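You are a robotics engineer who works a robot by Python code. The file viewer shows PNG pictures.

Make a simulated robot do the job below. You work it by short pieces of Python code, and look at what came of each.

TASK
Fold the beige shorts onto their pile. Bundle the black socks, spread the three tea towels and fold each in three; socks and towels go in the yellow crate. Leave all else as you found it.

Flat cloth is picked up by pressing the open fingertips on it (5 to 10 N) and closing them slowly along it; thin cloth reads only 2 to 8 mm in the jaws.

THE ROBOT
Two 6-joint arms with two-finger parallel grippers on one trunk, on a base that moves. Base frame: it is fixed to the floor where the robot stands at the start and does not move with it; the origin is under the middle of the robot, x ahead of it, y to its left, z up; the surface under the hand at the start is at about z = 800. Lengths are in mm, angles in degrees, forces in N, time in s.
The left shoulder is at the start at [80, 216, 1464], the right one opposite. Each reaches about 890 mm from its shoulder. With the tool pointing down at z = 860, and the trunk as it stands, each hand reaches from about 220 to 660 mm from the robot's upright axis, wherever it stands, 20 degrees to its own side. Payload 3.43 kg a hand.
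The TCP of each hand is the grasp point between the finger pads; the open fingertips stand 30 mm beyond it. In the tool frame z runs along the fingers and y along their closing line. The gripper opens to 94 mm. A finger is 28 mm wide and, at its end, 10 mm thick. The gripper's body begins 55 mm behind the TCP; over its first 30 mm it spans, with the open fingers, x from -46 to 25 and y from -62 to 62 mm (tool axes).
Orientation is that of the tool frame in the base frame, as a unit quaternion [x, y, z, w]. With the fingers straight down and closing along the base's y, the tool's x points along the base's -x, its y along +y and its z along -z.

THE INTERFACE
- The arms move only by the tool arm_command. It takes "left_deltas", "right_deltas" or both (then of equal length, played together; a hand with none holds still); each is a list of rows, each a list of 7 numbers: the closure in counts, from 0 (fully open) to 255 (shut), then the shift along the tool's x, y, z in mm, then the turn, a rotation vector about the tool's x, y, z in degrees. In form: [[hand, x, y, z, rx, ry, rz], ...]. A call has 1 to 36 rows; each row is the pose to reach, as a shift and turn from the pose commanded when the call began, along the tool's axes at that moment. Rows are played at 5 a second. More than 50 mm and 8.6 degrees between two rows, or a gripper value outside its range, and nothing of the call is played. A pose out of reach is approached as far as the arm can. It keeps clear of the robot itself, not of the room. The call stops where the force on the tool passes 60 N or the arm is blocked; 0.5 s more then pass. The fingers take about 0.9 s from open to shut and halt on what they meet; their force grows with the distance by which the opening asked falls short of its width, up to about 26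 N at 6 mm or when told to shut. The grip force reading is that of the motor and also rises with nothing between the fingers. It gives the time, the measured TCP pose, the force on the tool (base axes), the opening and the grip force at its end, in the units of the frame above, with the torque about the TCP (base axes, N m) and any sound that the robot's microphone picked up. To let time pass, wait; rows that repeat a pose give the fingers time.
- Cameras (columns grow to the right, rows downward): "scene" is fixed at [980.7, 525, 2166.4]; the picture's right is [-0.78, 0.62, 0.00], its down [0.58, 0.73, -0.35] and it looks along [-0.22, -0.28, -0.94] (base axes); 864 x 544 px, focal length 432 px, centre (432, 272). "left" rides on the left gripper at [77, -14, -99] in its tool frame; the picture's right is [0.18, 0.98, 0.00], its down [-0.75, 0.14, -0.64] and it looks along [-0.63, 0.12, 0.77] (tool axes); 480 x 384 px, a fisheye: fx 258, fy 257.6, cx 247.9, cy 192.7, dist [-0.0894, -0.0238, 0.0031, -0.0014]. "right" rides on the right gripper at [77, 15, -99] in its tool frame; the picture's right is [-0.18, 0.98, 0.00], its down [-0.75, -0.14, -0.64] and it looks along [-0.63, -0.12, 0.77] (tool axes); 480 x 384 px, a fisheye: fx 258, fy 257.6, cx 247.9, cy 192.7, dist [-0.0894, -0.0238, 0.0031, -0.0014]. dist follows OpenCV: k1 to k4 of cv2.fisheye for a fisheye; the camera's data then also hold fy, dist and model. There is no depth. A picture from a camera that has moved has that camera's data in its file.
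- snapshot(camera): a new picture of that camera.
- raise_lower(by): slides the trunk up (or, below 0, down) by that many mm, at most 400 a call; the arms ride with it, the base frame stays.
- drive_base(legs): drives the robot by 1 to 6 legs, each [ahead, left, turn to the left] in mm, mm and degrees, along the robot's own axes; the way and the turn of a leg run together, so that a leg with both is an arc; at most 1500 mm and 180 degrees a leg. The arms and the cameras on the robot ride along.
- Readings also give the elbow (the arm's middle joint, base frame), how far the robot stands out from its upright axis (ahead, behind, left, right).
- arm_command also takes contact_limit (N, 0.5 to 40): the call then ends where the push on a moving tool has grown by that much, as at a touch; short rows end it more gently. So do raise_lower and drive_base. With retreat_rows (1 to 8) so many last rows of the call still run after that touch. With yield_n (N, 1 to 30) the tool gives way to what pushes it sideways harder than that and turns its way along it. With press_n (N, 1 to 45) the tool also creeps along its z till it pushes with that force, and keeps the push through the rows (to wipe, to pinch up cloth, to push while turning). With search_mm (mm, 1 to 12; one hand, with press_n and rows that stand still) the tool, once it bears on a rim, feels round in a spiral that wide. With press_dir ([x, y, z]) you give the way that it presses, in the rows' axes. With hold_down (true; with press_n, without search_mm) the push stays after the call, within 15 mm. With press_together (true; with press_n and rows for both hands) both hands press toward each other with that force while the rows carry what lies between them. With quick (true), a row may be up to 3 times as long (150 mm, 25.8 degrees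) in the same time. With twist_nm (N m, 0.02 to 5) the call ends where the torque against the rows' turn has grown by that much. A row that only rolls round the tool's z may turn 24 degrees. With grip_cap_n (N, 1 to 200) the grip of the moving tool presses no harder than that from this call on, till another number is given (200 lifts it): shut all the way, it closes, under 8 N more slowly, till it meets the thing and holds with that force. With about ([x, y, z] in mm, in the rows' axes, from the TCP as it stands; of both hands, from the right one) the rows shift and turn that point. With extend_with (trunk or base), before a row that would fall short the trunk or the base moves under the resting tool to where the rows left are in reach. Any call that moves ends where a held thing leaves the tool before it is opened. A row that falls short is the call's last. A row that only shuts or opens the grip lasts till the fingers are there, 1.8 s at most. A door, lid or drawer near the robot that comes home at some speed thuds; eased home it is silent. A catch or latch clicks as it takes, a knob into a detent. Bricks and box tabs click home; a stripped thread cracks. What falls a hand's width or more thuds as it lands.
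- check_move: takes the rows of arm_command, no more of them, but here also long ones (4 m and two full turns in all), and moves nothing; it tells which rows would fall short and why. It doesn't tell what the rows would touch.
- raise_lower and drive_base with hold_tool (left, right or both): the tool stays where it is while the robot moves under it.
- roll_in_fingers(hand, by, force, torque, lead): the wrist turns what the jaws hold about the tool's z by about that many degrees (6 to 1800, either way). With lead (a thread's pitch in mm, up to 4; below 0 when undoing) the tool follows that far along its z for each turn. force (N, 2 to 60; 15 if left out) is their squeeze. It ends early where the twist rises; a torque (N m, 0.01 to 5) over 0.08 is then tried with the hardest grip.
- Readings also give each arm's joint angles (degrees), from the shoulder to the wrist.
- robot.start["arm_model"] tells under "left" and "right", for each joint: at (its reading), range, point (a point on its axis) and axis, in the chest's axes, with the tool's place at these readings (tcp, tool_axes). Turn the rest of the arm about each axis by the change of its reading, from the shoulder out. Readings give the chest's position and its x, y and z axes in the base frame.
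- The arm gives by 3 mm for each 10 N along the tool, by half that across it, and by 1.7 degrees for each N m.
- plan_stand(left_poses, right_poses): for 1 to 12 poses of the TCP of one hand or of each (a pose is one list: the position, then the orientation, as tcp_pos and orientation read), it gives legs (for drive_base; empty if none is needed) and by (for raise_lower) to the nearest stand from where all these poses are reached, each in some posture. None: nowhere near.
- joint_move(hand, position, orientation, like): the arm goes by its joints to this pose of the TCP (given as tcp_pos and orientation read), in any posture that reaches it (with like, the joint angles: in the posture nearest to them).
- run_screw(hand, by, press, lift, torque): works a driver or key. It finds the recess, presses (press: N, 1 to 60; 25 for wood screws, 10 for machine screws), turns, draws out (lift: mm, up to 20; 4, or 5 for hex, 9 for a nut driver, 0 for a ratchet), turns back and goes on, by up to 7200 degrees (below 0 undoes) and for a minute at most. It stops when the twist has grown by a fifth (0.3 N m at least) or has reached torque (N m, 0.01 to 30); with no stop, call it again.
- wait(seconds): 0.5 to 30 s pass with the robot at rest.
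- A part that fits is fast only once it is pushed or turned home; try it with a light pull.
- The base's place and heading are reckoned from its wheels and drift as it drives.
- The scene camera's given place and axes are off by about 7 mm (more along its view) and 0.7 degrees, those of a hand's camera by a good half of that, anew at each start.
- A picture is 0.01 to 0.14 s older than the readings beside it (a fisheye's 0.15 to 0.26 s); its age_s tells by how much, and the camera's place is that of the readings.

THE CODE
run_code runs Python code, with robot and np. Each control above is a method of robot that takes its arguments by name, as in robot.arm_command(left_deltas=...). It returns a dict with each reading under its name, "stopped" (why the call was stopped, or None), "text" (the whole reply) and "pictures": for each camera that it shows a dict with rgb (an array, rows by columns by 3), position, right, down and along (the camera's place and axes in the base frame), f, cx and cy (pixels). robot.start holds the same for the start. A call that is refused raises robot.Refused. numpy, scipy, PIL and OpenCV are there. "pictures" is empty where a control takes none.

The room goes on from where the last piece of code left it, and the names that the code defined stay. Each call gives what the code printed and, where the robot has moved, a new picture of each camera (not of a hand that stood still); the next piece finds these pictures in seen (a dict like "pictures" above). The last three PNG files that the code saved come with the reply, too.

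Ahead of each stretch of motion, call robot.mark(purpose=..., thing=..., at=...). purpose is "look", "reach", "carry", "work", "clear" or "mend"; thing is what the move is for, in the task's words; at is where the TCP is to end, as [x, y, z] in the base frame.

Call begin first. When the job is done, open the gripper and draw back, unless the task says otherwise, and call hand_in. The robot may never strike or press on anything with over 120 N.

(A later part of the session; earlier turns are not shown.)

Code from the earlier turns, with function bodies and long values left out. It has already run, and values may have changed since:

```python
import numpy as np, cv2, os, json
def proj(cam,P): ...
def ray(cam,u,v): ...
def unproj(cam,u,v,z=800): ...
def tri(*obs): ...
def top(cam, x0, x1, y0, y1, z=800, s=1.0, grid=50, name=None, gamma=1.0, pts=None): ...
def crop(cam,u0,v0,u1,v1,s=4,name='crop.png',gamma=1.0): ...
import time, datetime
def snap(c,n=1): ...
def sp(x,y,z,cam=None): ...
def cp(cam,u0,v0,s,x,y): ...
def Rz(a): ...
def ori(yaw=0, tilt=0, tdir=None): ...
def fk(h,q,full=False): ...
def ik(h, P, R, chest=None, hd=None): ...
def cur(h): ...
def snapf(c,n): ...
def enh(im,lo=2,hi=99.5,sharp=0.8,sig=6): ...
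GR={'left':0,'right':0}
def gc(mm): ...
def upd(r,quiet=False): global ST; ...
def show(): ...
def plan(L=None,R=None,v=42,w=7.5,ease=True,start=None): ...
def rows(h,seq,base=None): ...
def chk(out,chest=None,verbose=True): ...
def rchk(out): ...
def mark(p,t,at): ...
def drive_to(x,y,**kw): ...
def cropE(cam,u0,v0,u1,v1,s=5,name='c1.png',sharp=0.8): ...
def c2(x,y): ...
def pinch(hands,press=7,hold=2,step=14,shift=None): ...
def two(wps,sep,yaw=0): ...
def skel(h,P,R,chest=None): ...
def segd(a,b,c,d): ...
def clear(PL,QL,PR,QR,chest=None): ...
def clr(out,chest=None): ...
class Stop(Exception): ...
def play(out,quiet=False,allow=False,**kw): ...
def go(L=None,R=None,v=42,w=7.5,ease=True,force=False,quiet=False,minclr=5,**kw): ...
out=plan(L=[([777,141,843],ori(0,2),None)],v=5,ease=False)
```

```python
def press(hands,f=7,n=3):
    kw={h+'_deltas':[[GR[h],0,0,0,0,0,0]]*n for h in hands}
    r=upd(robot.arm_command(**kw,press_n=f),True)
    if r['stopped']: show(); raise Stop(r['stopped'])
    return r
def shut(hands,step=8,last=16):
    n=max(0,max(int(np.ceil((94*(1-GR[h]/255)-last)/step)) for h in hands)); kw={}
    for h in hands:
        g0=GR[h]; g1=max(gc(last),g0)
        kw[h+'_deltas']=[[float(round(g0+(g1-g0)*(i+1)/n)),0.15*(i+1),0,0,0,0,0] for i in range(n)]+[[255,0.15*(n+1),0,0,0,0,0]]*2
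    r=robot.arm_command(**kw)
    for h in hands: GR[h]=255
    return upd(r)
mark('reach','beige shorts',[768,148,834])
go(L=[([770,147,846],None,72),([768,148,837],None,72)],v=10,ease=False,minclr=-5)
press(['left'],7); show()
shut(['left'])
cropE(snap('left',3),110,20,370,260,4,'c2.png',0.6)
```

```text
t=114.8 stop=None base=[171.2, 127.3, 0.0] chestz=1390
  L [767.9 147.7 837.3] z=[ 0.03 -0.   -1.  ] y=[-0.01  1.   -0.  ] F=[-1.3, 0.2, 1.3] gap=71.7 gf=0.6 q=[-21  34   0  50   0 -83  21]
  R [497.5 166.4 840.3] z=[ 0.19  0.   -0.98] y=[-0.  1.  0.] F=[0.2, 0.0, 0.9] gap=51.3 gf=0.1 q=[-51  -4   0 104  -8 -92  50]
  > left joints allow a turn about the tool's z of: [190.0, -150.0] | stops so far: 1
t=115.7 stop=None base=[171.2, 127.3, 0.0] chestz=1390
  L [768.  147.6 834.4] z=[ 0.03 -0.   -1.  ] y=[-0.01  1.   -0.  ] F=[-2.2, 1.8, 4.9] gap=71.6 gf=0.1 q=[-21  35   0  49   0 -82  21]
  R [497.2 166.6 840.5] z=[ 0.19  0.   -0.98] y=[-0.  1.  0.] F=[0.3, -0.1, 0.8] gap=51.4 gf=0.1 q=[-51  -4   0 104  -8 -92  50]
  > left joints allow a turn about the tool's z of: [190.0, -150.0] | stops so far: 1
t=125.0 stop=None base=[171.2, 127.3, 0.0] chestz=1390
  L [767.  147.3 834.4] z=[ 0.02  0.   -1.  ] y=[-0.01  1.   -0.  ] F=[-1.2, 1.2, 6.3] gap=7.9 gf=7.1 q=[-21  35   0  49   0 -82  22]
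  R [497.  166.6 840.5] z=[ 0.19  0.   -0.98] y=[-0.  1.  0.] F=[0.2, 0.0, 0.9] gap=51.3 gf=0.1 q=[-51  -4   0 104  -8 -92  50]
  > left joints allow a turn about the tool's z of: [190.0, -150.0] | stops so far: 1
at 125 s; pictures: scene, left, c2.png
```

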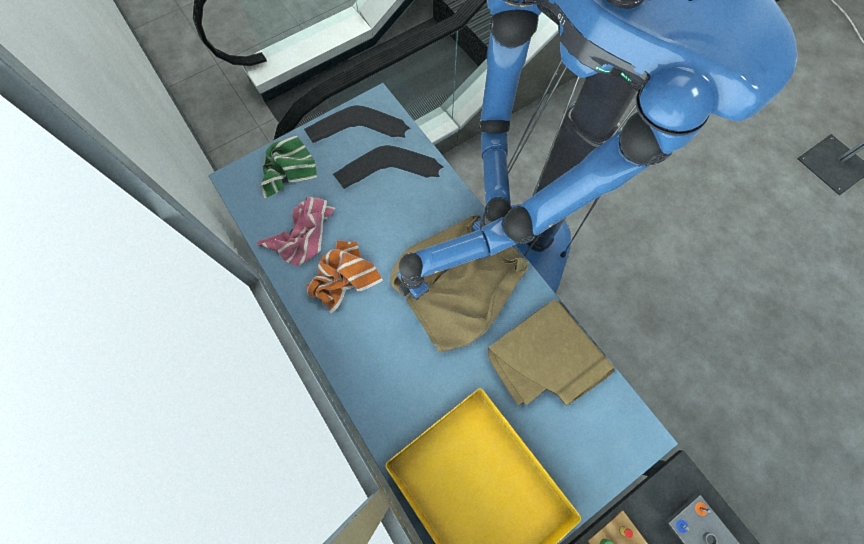

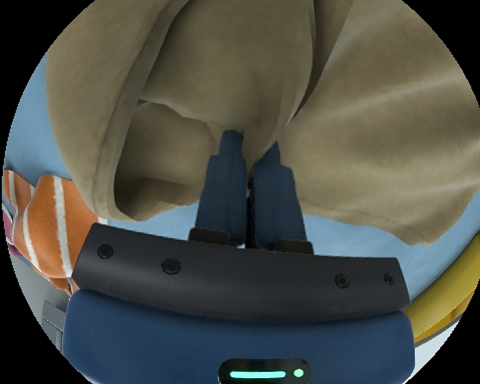

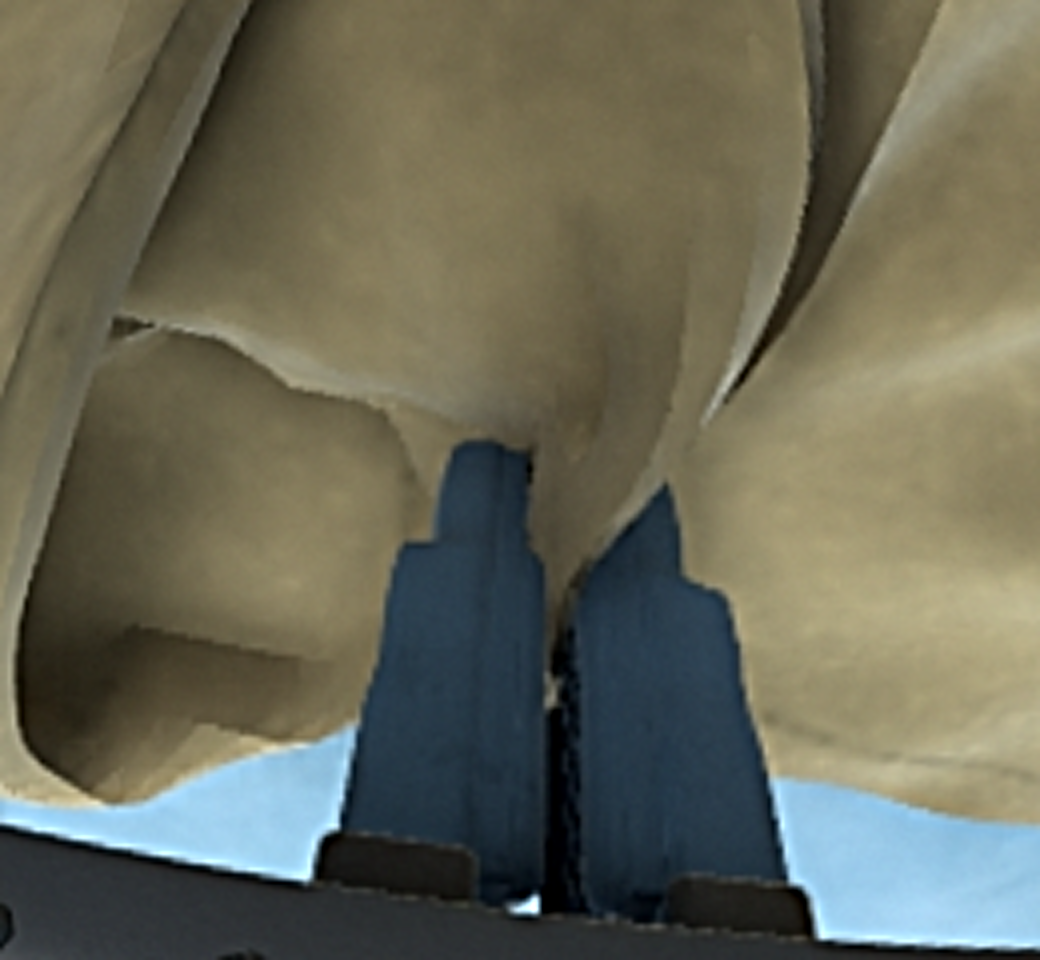

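```python
mark('work','beige shorts',[775,148,858])
r=upd(robot.arm_command(left_deltas=[[246,0,0,0,0,0,0],[255,0,0,0,0,0,0]]))
r=go(L=[([775,148,858],ori(0,4),None)],v=15,minclr=-5)
cropE(snap('left',3),110,20,370,260,4,'c2.png',0.6)
```

```text
t=126.8 stop=None base=[171.2, 127.3, 0.0] chestz=1390
  L [766.6 147.5 835.4] z=[ 0.02  0.   -1.  ] y=[-0.01  1.   -0.  ] F=[-1.5, 1.1, 1.1] gap=6.9 gf=26.4 q=[-21  34   0  49   0 -82  22]
  R [497.3 166.6 840.4] z=[ 0.19  0.   -0.98] y=[-0.  1.  0.] F=[0.1, 0.0, 1.0] gap=51.3 gf=0.0 q=[-51  -4   0 104  -8 -92  50]
  > left joints allow a turn about the tool's z of: [190.0, -150.0] | stops so far: 1
t=128.0 stop=None base=[171.2, 127.3, 0.0] chestz=1390
  L [775.  148.5 855.1] z=[ 0.07  0.   -1.  ] y=[0. 1. 0.] F=[-1.7, -1.5, 0.5] gap=6.9 gf=25.6 q=[-21  33   0  55  -2 -84  21]
  R [497.5 166.6 840.4] z=[ 0.19  0.   -0.98] y=[-0.  1.  0.] F=[0.2, 0.0, 1.0] gap=51.3 gf=0.1 q=[-51  -4   0 104  -8 -92  50]
  > left joints allow a turn about the tool's z of: [190.0, -150.0] | stops so far: 1
at 128 s; pictures: scene, left, c2.png
```

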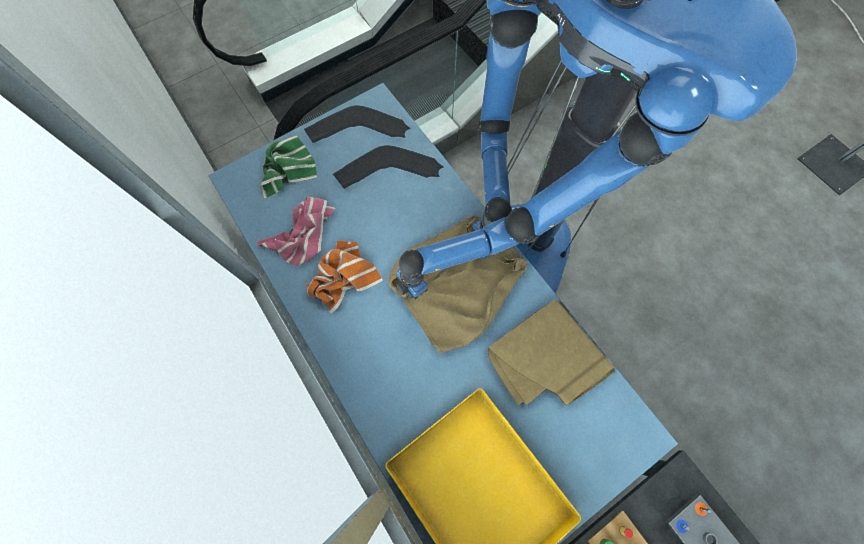

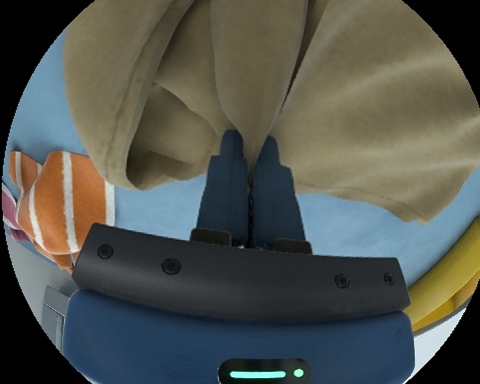

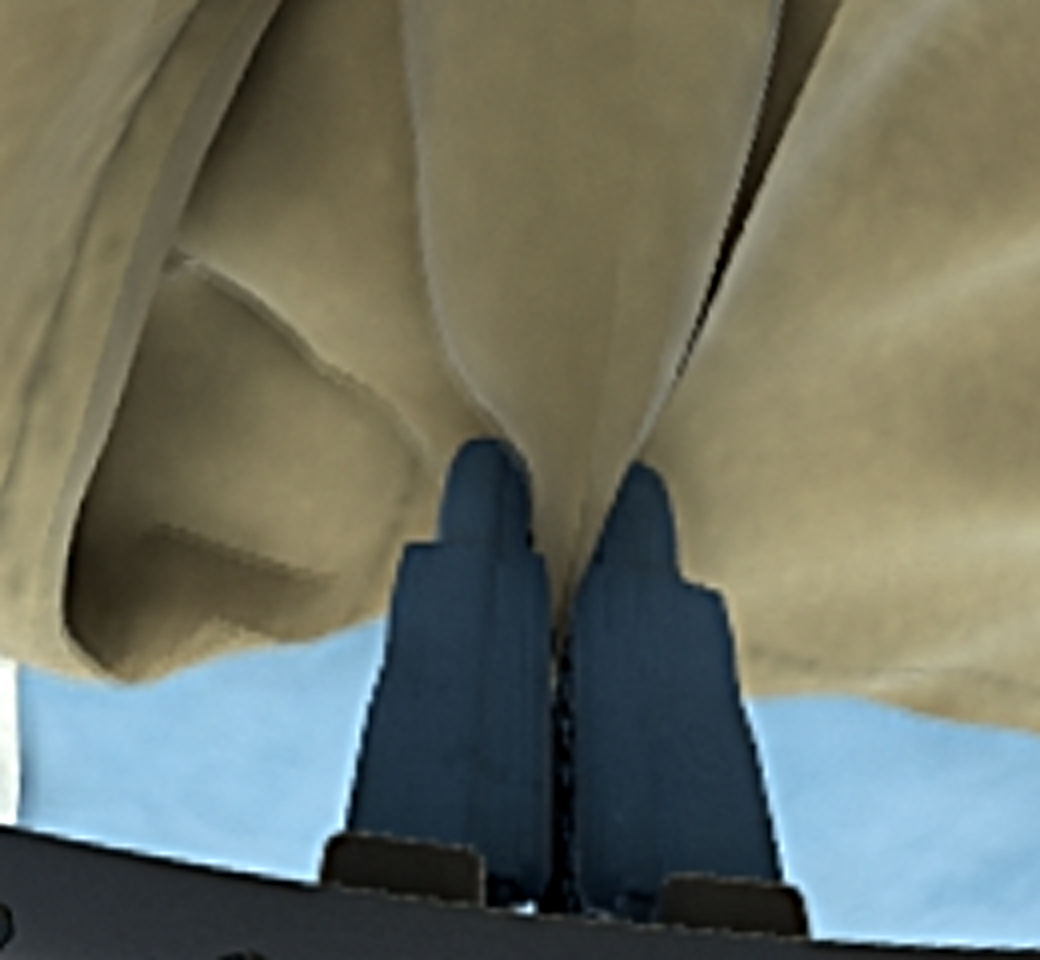

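```python
mark('work','beige shorts',[425,167,839])
r=go(L=[([835,148,858],ori(0,16),None)],R=[([425,167,839],ori(0,4),None)],v=10,minclr=-5)
cropE(snap('left',3),60,20,420,260,3,'c1.png',0.6)
cropE(snap('right',3),40,0,440,260,3,'c2.png',0.6)
top(snap('scene',3),300,900,-150,500,z=812,s=1.8,grid=50,name='top2.png',gamma=0.9)
```

```text
t=130.3 stop=None base=[171.3, 127.3, 0.0] chestz=1390
  L [835.1 147.6 859. ] z=[ 0.28  0.   -0.96] y=[0. 1. 0.] F=[-0.9, 0.9, -0.1] gap=6.8 gf=26.1 q=[-20  38   0  46  -6 -69  22]
  R [424.  167.  838.8] z=[ 0.08 -0.   -1.  ] y=[ 0.  1. -0.] F=[-0.1, -0.3, -0.4] gap=48.3 gf=0.0 q=[-58  -9   0 109  -4 -98  58]
  > left joints allow a turn about the tool's z of: [190.0, -150.0] | right joints allow a turn about the tool's z of: [110.0, -230.0] | stops so far: 1
at 130 s; pictures: scene, right, left, c1.png, c2.png, top2.png
```

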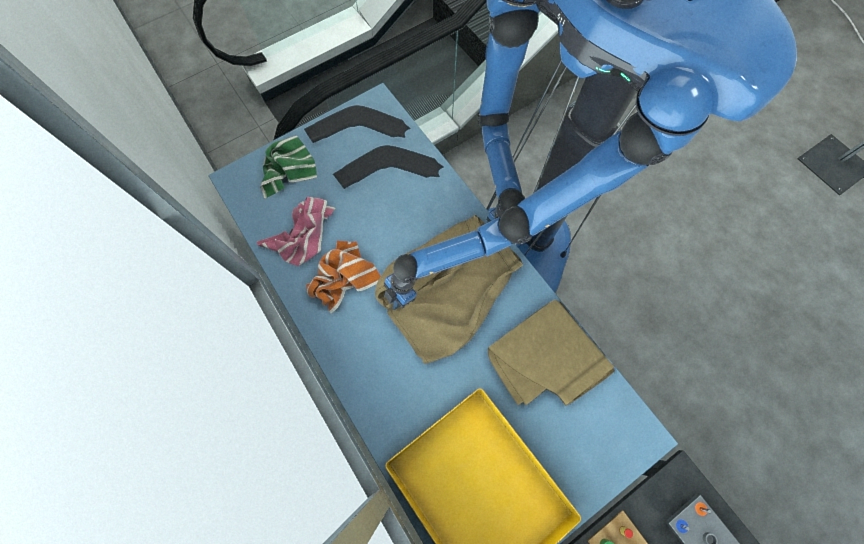

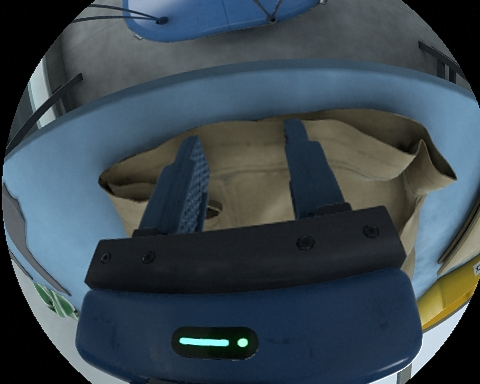

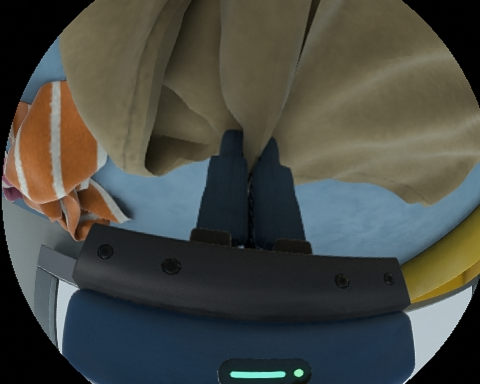

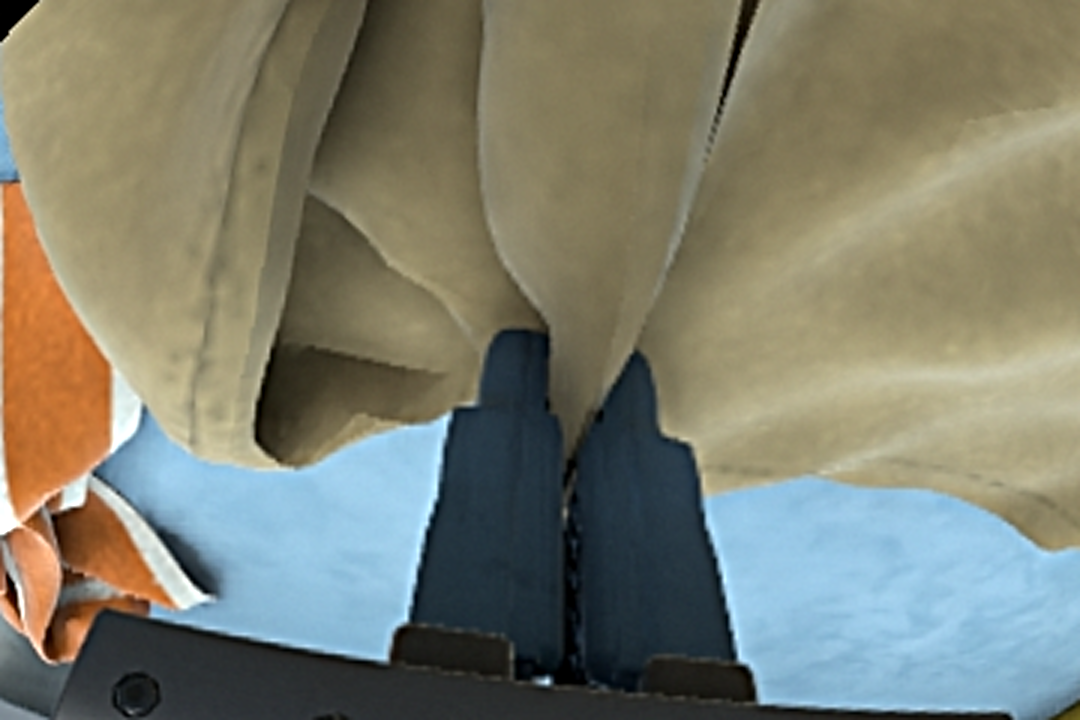

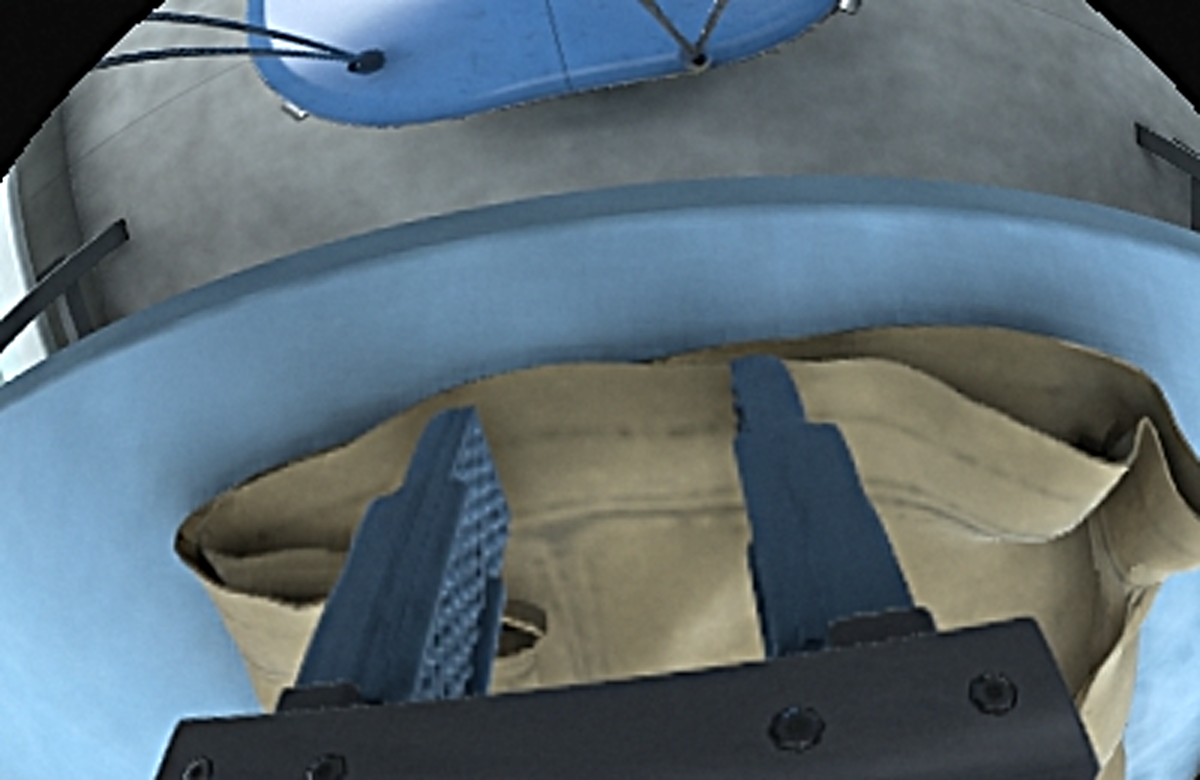

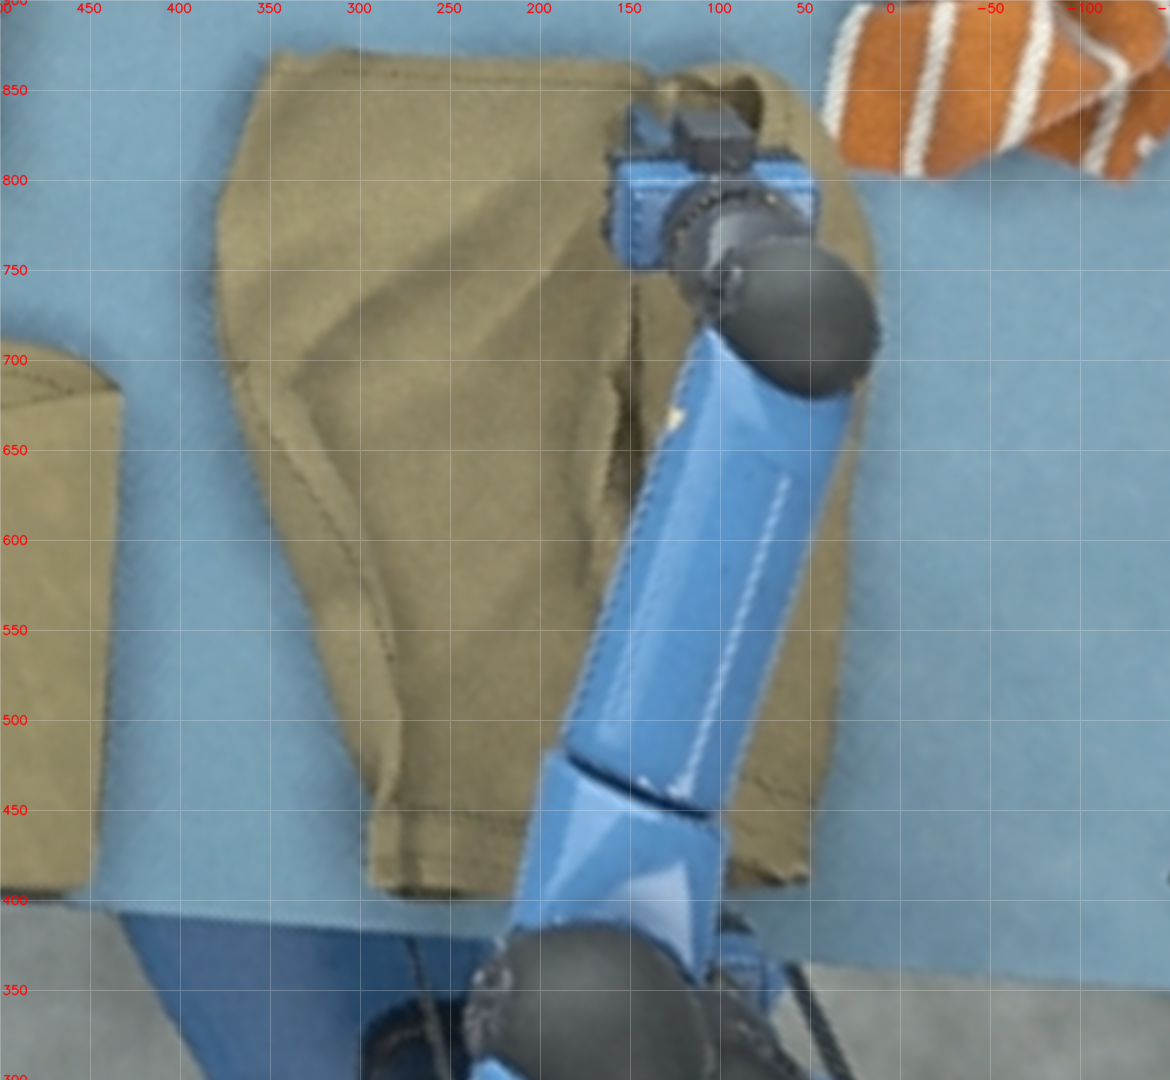

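```python
rc11=snap('right',5)
top(rc11,370,520,30,320,z=808,s=4.2,grid=20,name='top.png',gamma=0.7)
cropE(rc11,90,100,290,250,6,'c2.png',0.8)
```

```text
at 130 s; pictures: top.png, c2.png
```

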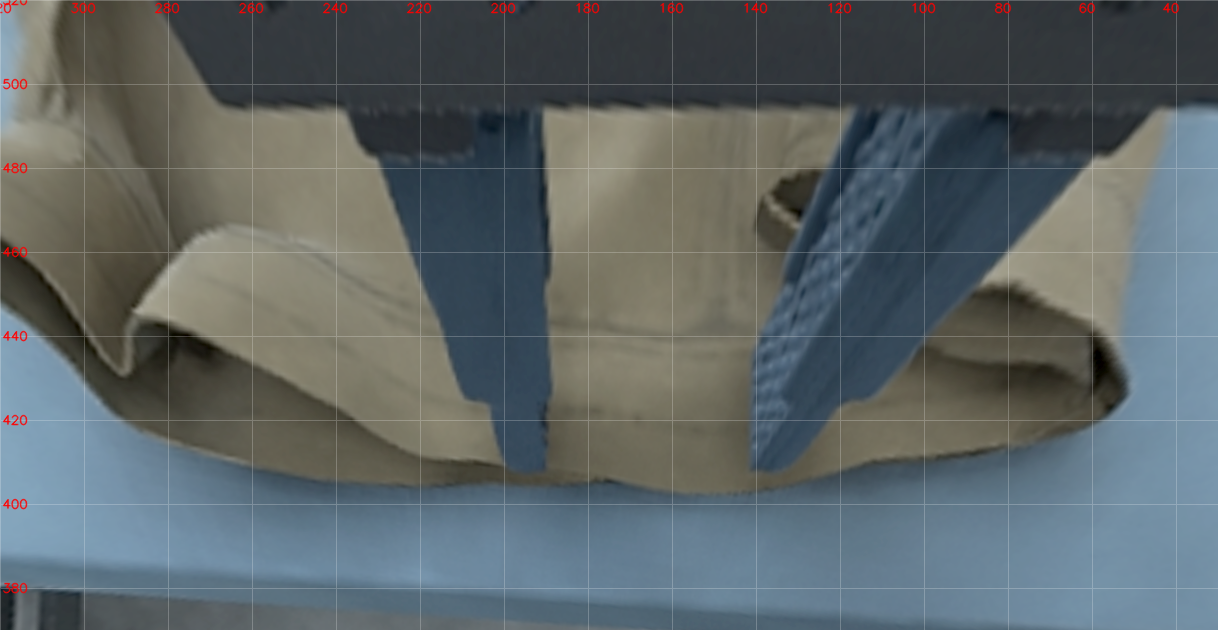

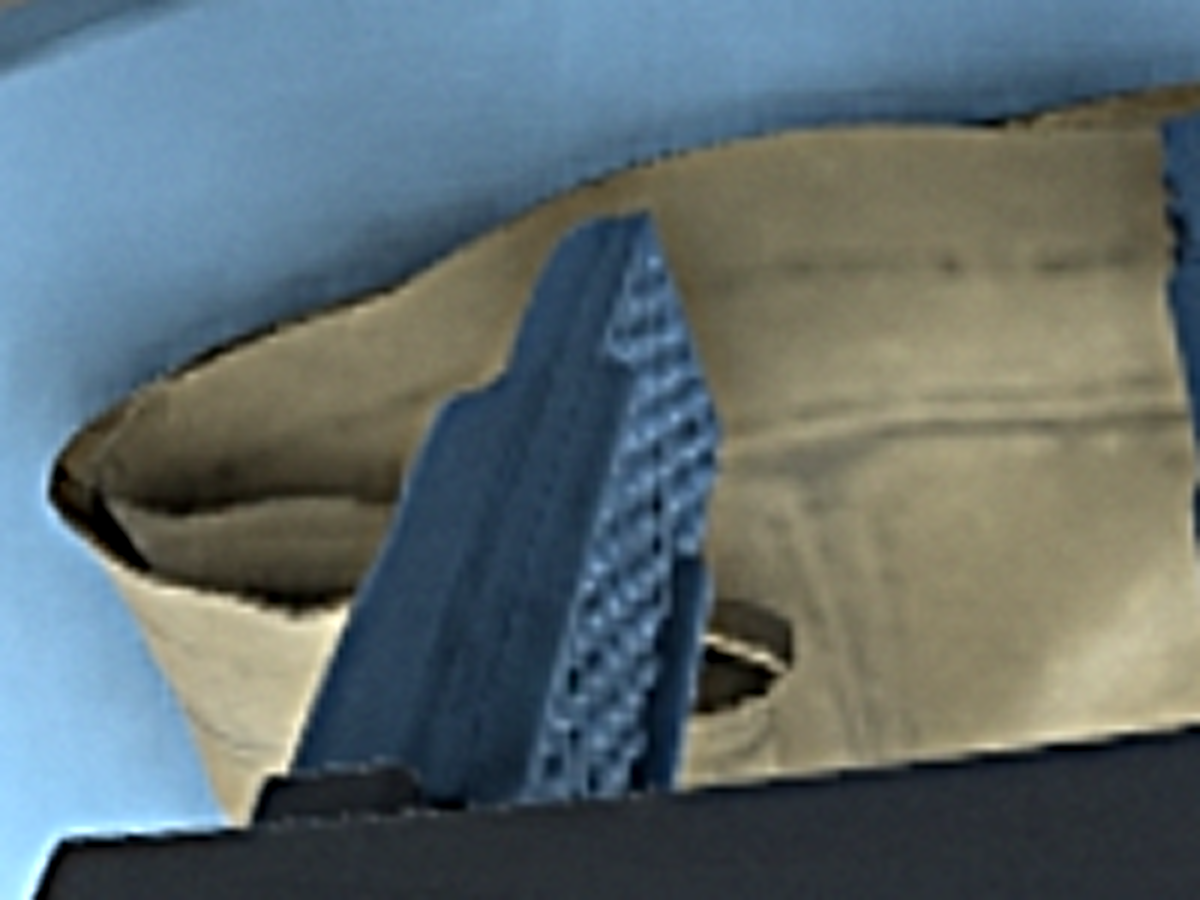

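```python
def pinch(hands,f=7,hold=3,mids=(0.5,),quiet=False):
    kw={}
    for h in hands:
        g0=GR[h]
        kw[h+'_deltas']=[[g0,0,0,0,0,0,0]]*hold+[[float(round(g0+(255-g0)*m)),0,0,0,0,0,0] for m in mids]+[[255,0,0,0,0,0,0]]*2
    r=robot.arm_command(**kw,press_n=f)
    for h in hands: GR[h]=255
    return upd(r,quiet)
mark('reach','beige shorts',[423,157,834])
go(R=[([423,157,837],ori(0,1),None)],v=6,ease=False,minclr=-5,quiet=True)
pinch(['right'],7)
cropE(snap('right',3),40,0,440,260,3,'c2.png',0.6)
```

```text
t=133.3 stop=None base=[171.3, 127.3, 0.0] chestz=1390
  L [834.8 147.6 858.5] z=[ 0.27  0.   -0.96] y=[0. 1. 0.] F=[-1.1, 1.1, -0.3] gap=6.8 gf=26.0 q=[-20  38   0  46  -6 -69  22]
  R [423.9 157.3 834.9] z=[ 0.02  0.01 -1.  ] y=[-0.    1.    0.01] F=[-0.8, -2.0, 7.7] gap=5.3 gf=26.1 q=[-55  -9   0 108  -1 -98  55]
  > right joints allow a turn about the tool's z of: [110.0, -220.0] | stops so far: 1
at 133 s; pictures: scene, right, c2.png
```

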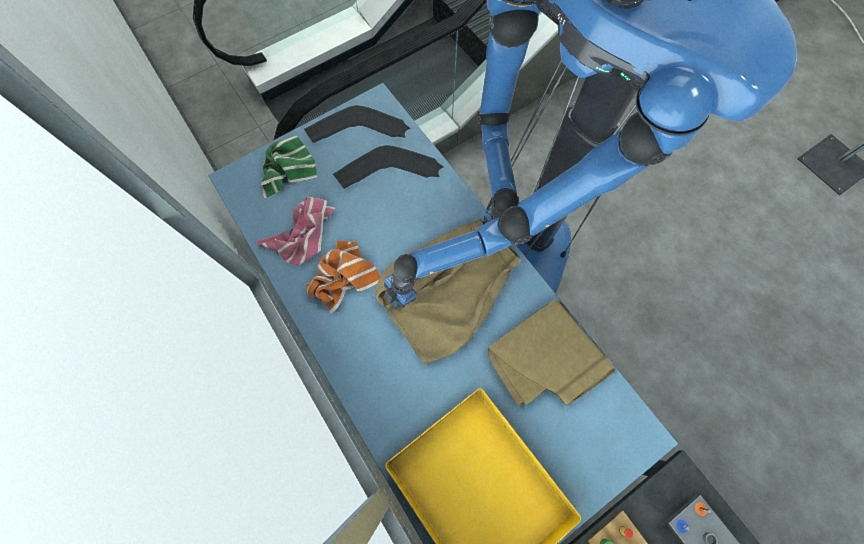

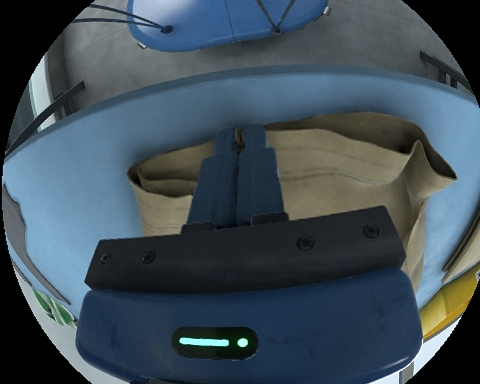

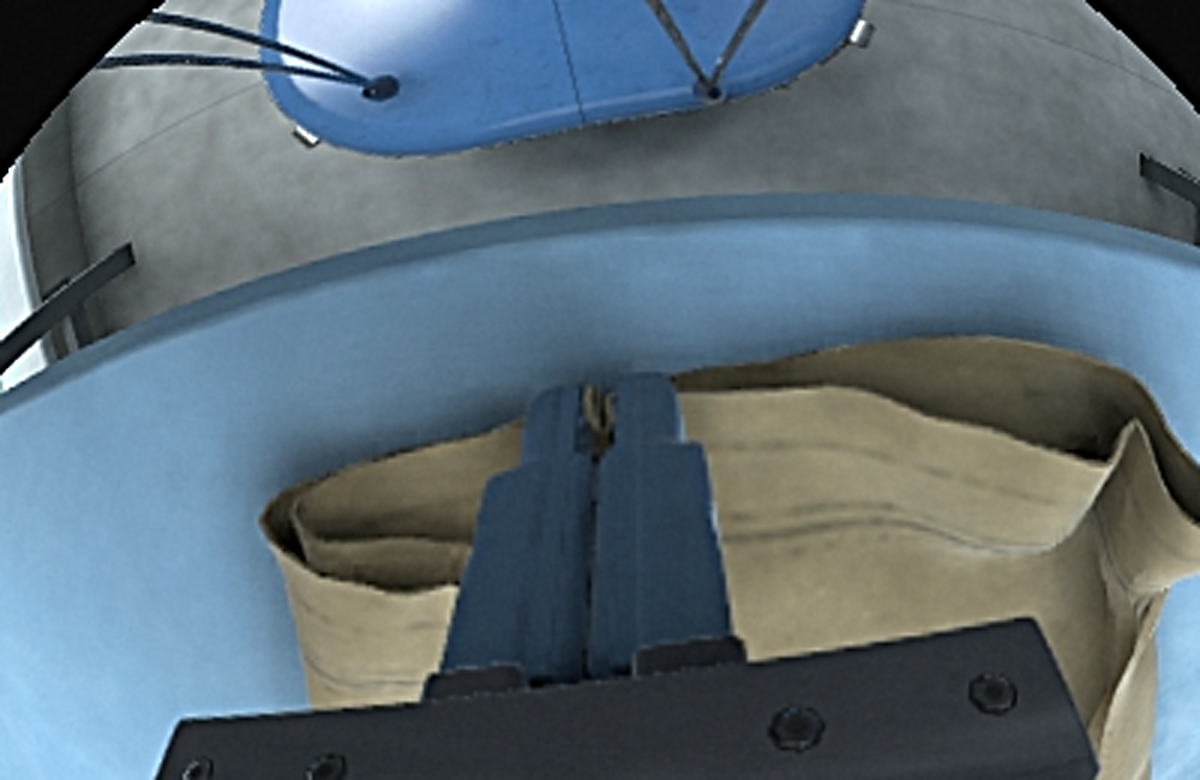

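```python
def tipw(tip,Q,g=None,d=22): return (np.array(tip,float)-d*Q[:,2],Q,g)
def tipof(h,d=22): P,Q=cur(h); return P+d*Q[:,2]
print(tipof('left'),tipof('right'),np.linalg.norm(tipof('left')-tipof('right')))
SEP=416
def pair(c,th,tl,tr):
    u=Rz(th)@np.array([1.,0,0]); c=np.array(c,float)
    return tipw(c+u*SEP/2,ori(th,tl,0)),tipw(c-u*SEP/2,ori(th,tr,0))
mark('work','beige shorts',[705,360,1185])
upd(robot.raise_lower(by=113))
W=[pair((650,160,1015),14,17,10),pair((675,165,1075),30,22,22),pair((695,165,1130),50,28,32),pair((712,158,1160),70,32,35),pair((718,150,1168),90,35,35)]
out=plan([w[0] for w in W],[w[1] for w in W],v=32,w=6)
print(chk(out),clr(out)); t=rchk(out)['text']
```

```text
[840.81646206 147.63752004 837.33869625] [424.25170892 157.43269378 812.90321175] 417.3957736846415
t=135.4 stop=None base=[171.2, 127.3, 0.0] chestz=1502
  L [835.  147.6 971.1] z=[ 0.28  0.   -0.96] y=[0. 1. 0.] F=[-0.9, 1.2, -2.6] gap=6.8 gf=25.9 q=[-20  38   0  47  -6 -69  22]
  R [424.2 156.4 944.9] z=[ 0.01  0.   -1.  ] y=[-0.  1.  0.] F=[2.3, -1.6, -1.3] gap=5.2 gf=25.4 q=[-55  -9   0 108   0 -98  54]
  > stops so far: 1
True ((39, 'upper', 'fore'), 0)
check(19 rows): every row is in reach
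at 136 s; pictures: scene, right, left
```

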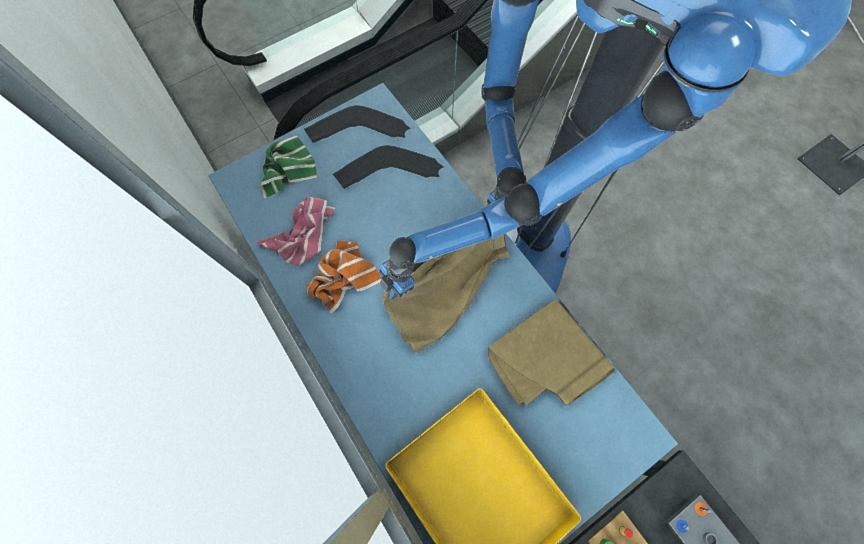

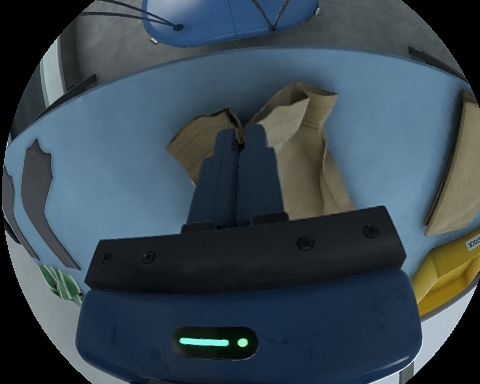

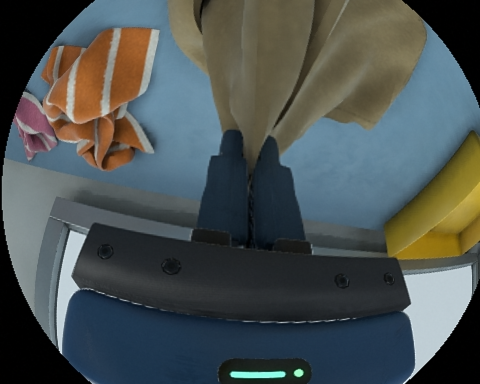

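```python
r=play(out)
time.sleep(2)
sc7=snap('scene',3)
cropE(sc7,330,130,500,360,5,'c1.png',0.6)
cropE(snap('left',2),60,0,420,240,3,'c2.png',0.6); cropE(snap('right',2),60,0,420,240,3,'c3.png',0.6)
```

```text
t=140.3 stop=None base=[171.2, 127.3, 0.0] chestz=1502
  L [ 704.2  359.  1184.8] z=[ 0.58 -0.   -0.82] y=[-0.82  0.   -0.58] F=[1.0, -1.2, -2.6] gap=6.7 gf=26.0 q=[   3    8    0  128    2 -101   88]
  R [ 704.3  -57.6 1186.9] z=[ 0.57 -0.   -0.82] y=[-0.82  0.   -0.57] F=[1.1, 2.6, -1.0] gap=5.2 gf=26.1 q=[  -5    9    0  128   -3 -101  -86]
  > left joints allow a turn about the tool's z of: [260.0, -80.0] | right joints allow a turn about the tool's z of: [250.0, -80.0] | stops so far: 1
at 142 s; pictures: scene, right, left, c1.png, c2.png, c3.png
```

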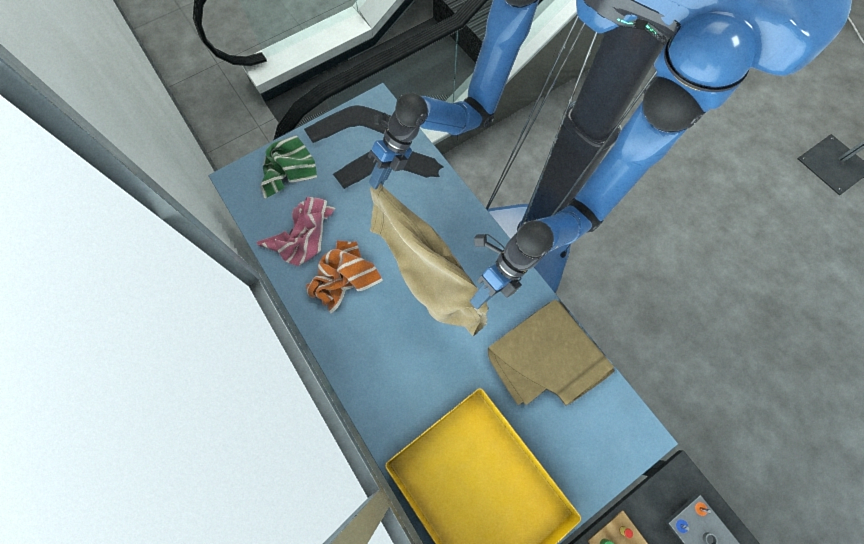

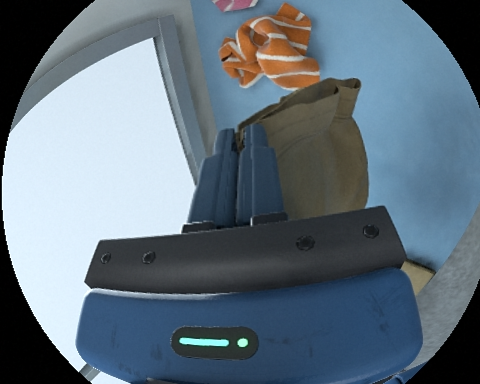

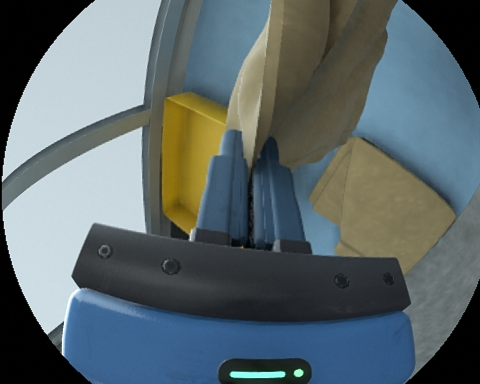

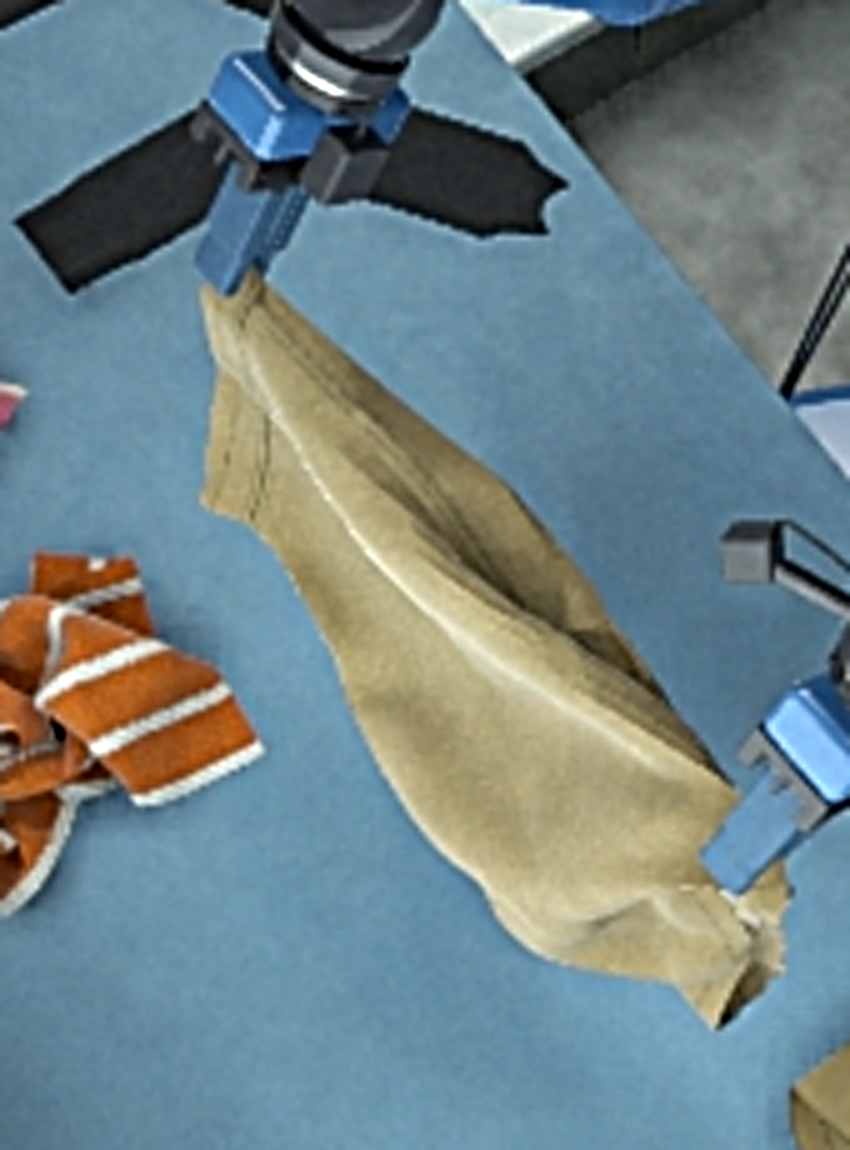

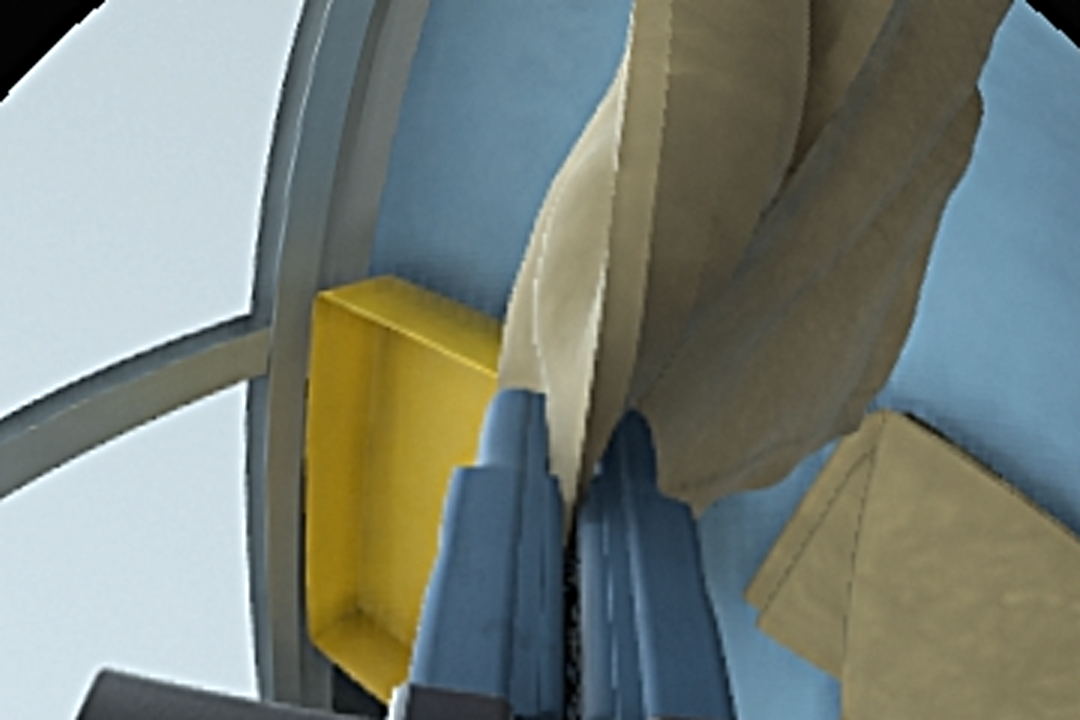

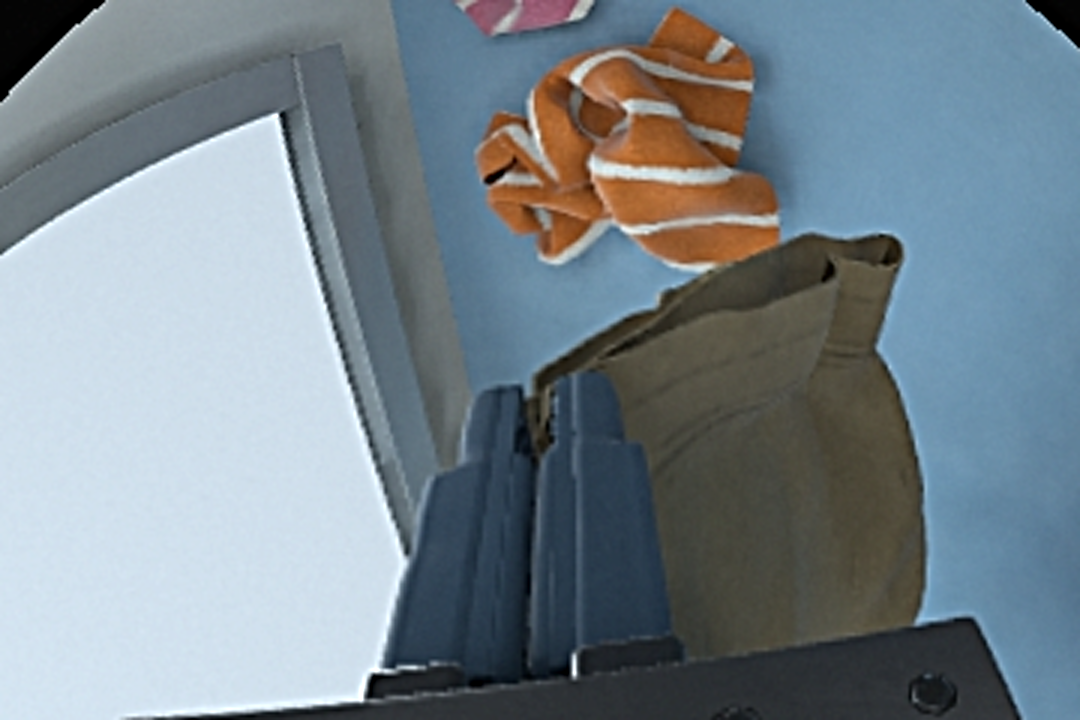

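```python
mark('carry','beige shorts',[645,625,1185])
drive_to(112,392)
def pr(L,R,t): return tipw(L,ori(87.5,t,0)),tipw(R,ori(87.5,t,0))
W=[pr((750,610,1160),(745,203,1075),38),pr((738,610,1098),(735,206,998),36),pr((640,610,1010),(630,203,925),32),pr((530,610,915),(515,199,858),26),pr((442,610,856),(422,196,828),20)]
out=plan([w[0] for w in W],[w[1] for w in W],v=28,w=6)
print(chk(out),clr(out)); t=rchk(out)['text']
sc8=snap('scene',2); lc12=snap('left',2)
top(lc12,350,850,350,850,z=825,s=2,grid=50,name='top.png')
```

```text
t=144.9 stop=None base=[112.5, 400.0, 0.0] chestz=1502
  L [ 643.6  628.  1184.9] z=[ 0.58  0.   -0.82] y=[-0.82 -0.   -0.58] F=[0.6, 0.5, -3.5] gap=6.7 gf=25.8 q=[   3    8    0  128    2 -101   88]
  R [ 644.9  211.5 1186. ] z=[ 0.58  0.   -0.82] y=[-0.82  0.   -0.58] F=[1.5, 2.1, -0.3] gap=5.2 gf=26.0 q=[  -5    9    0  128   -3 -101  -86]
  > stops so far: 1
True ((262, 'cam', 'fore'), 7)
check(23 rows): every row is in reach
at 145 s; pictures: scene, right, left, top.png
```

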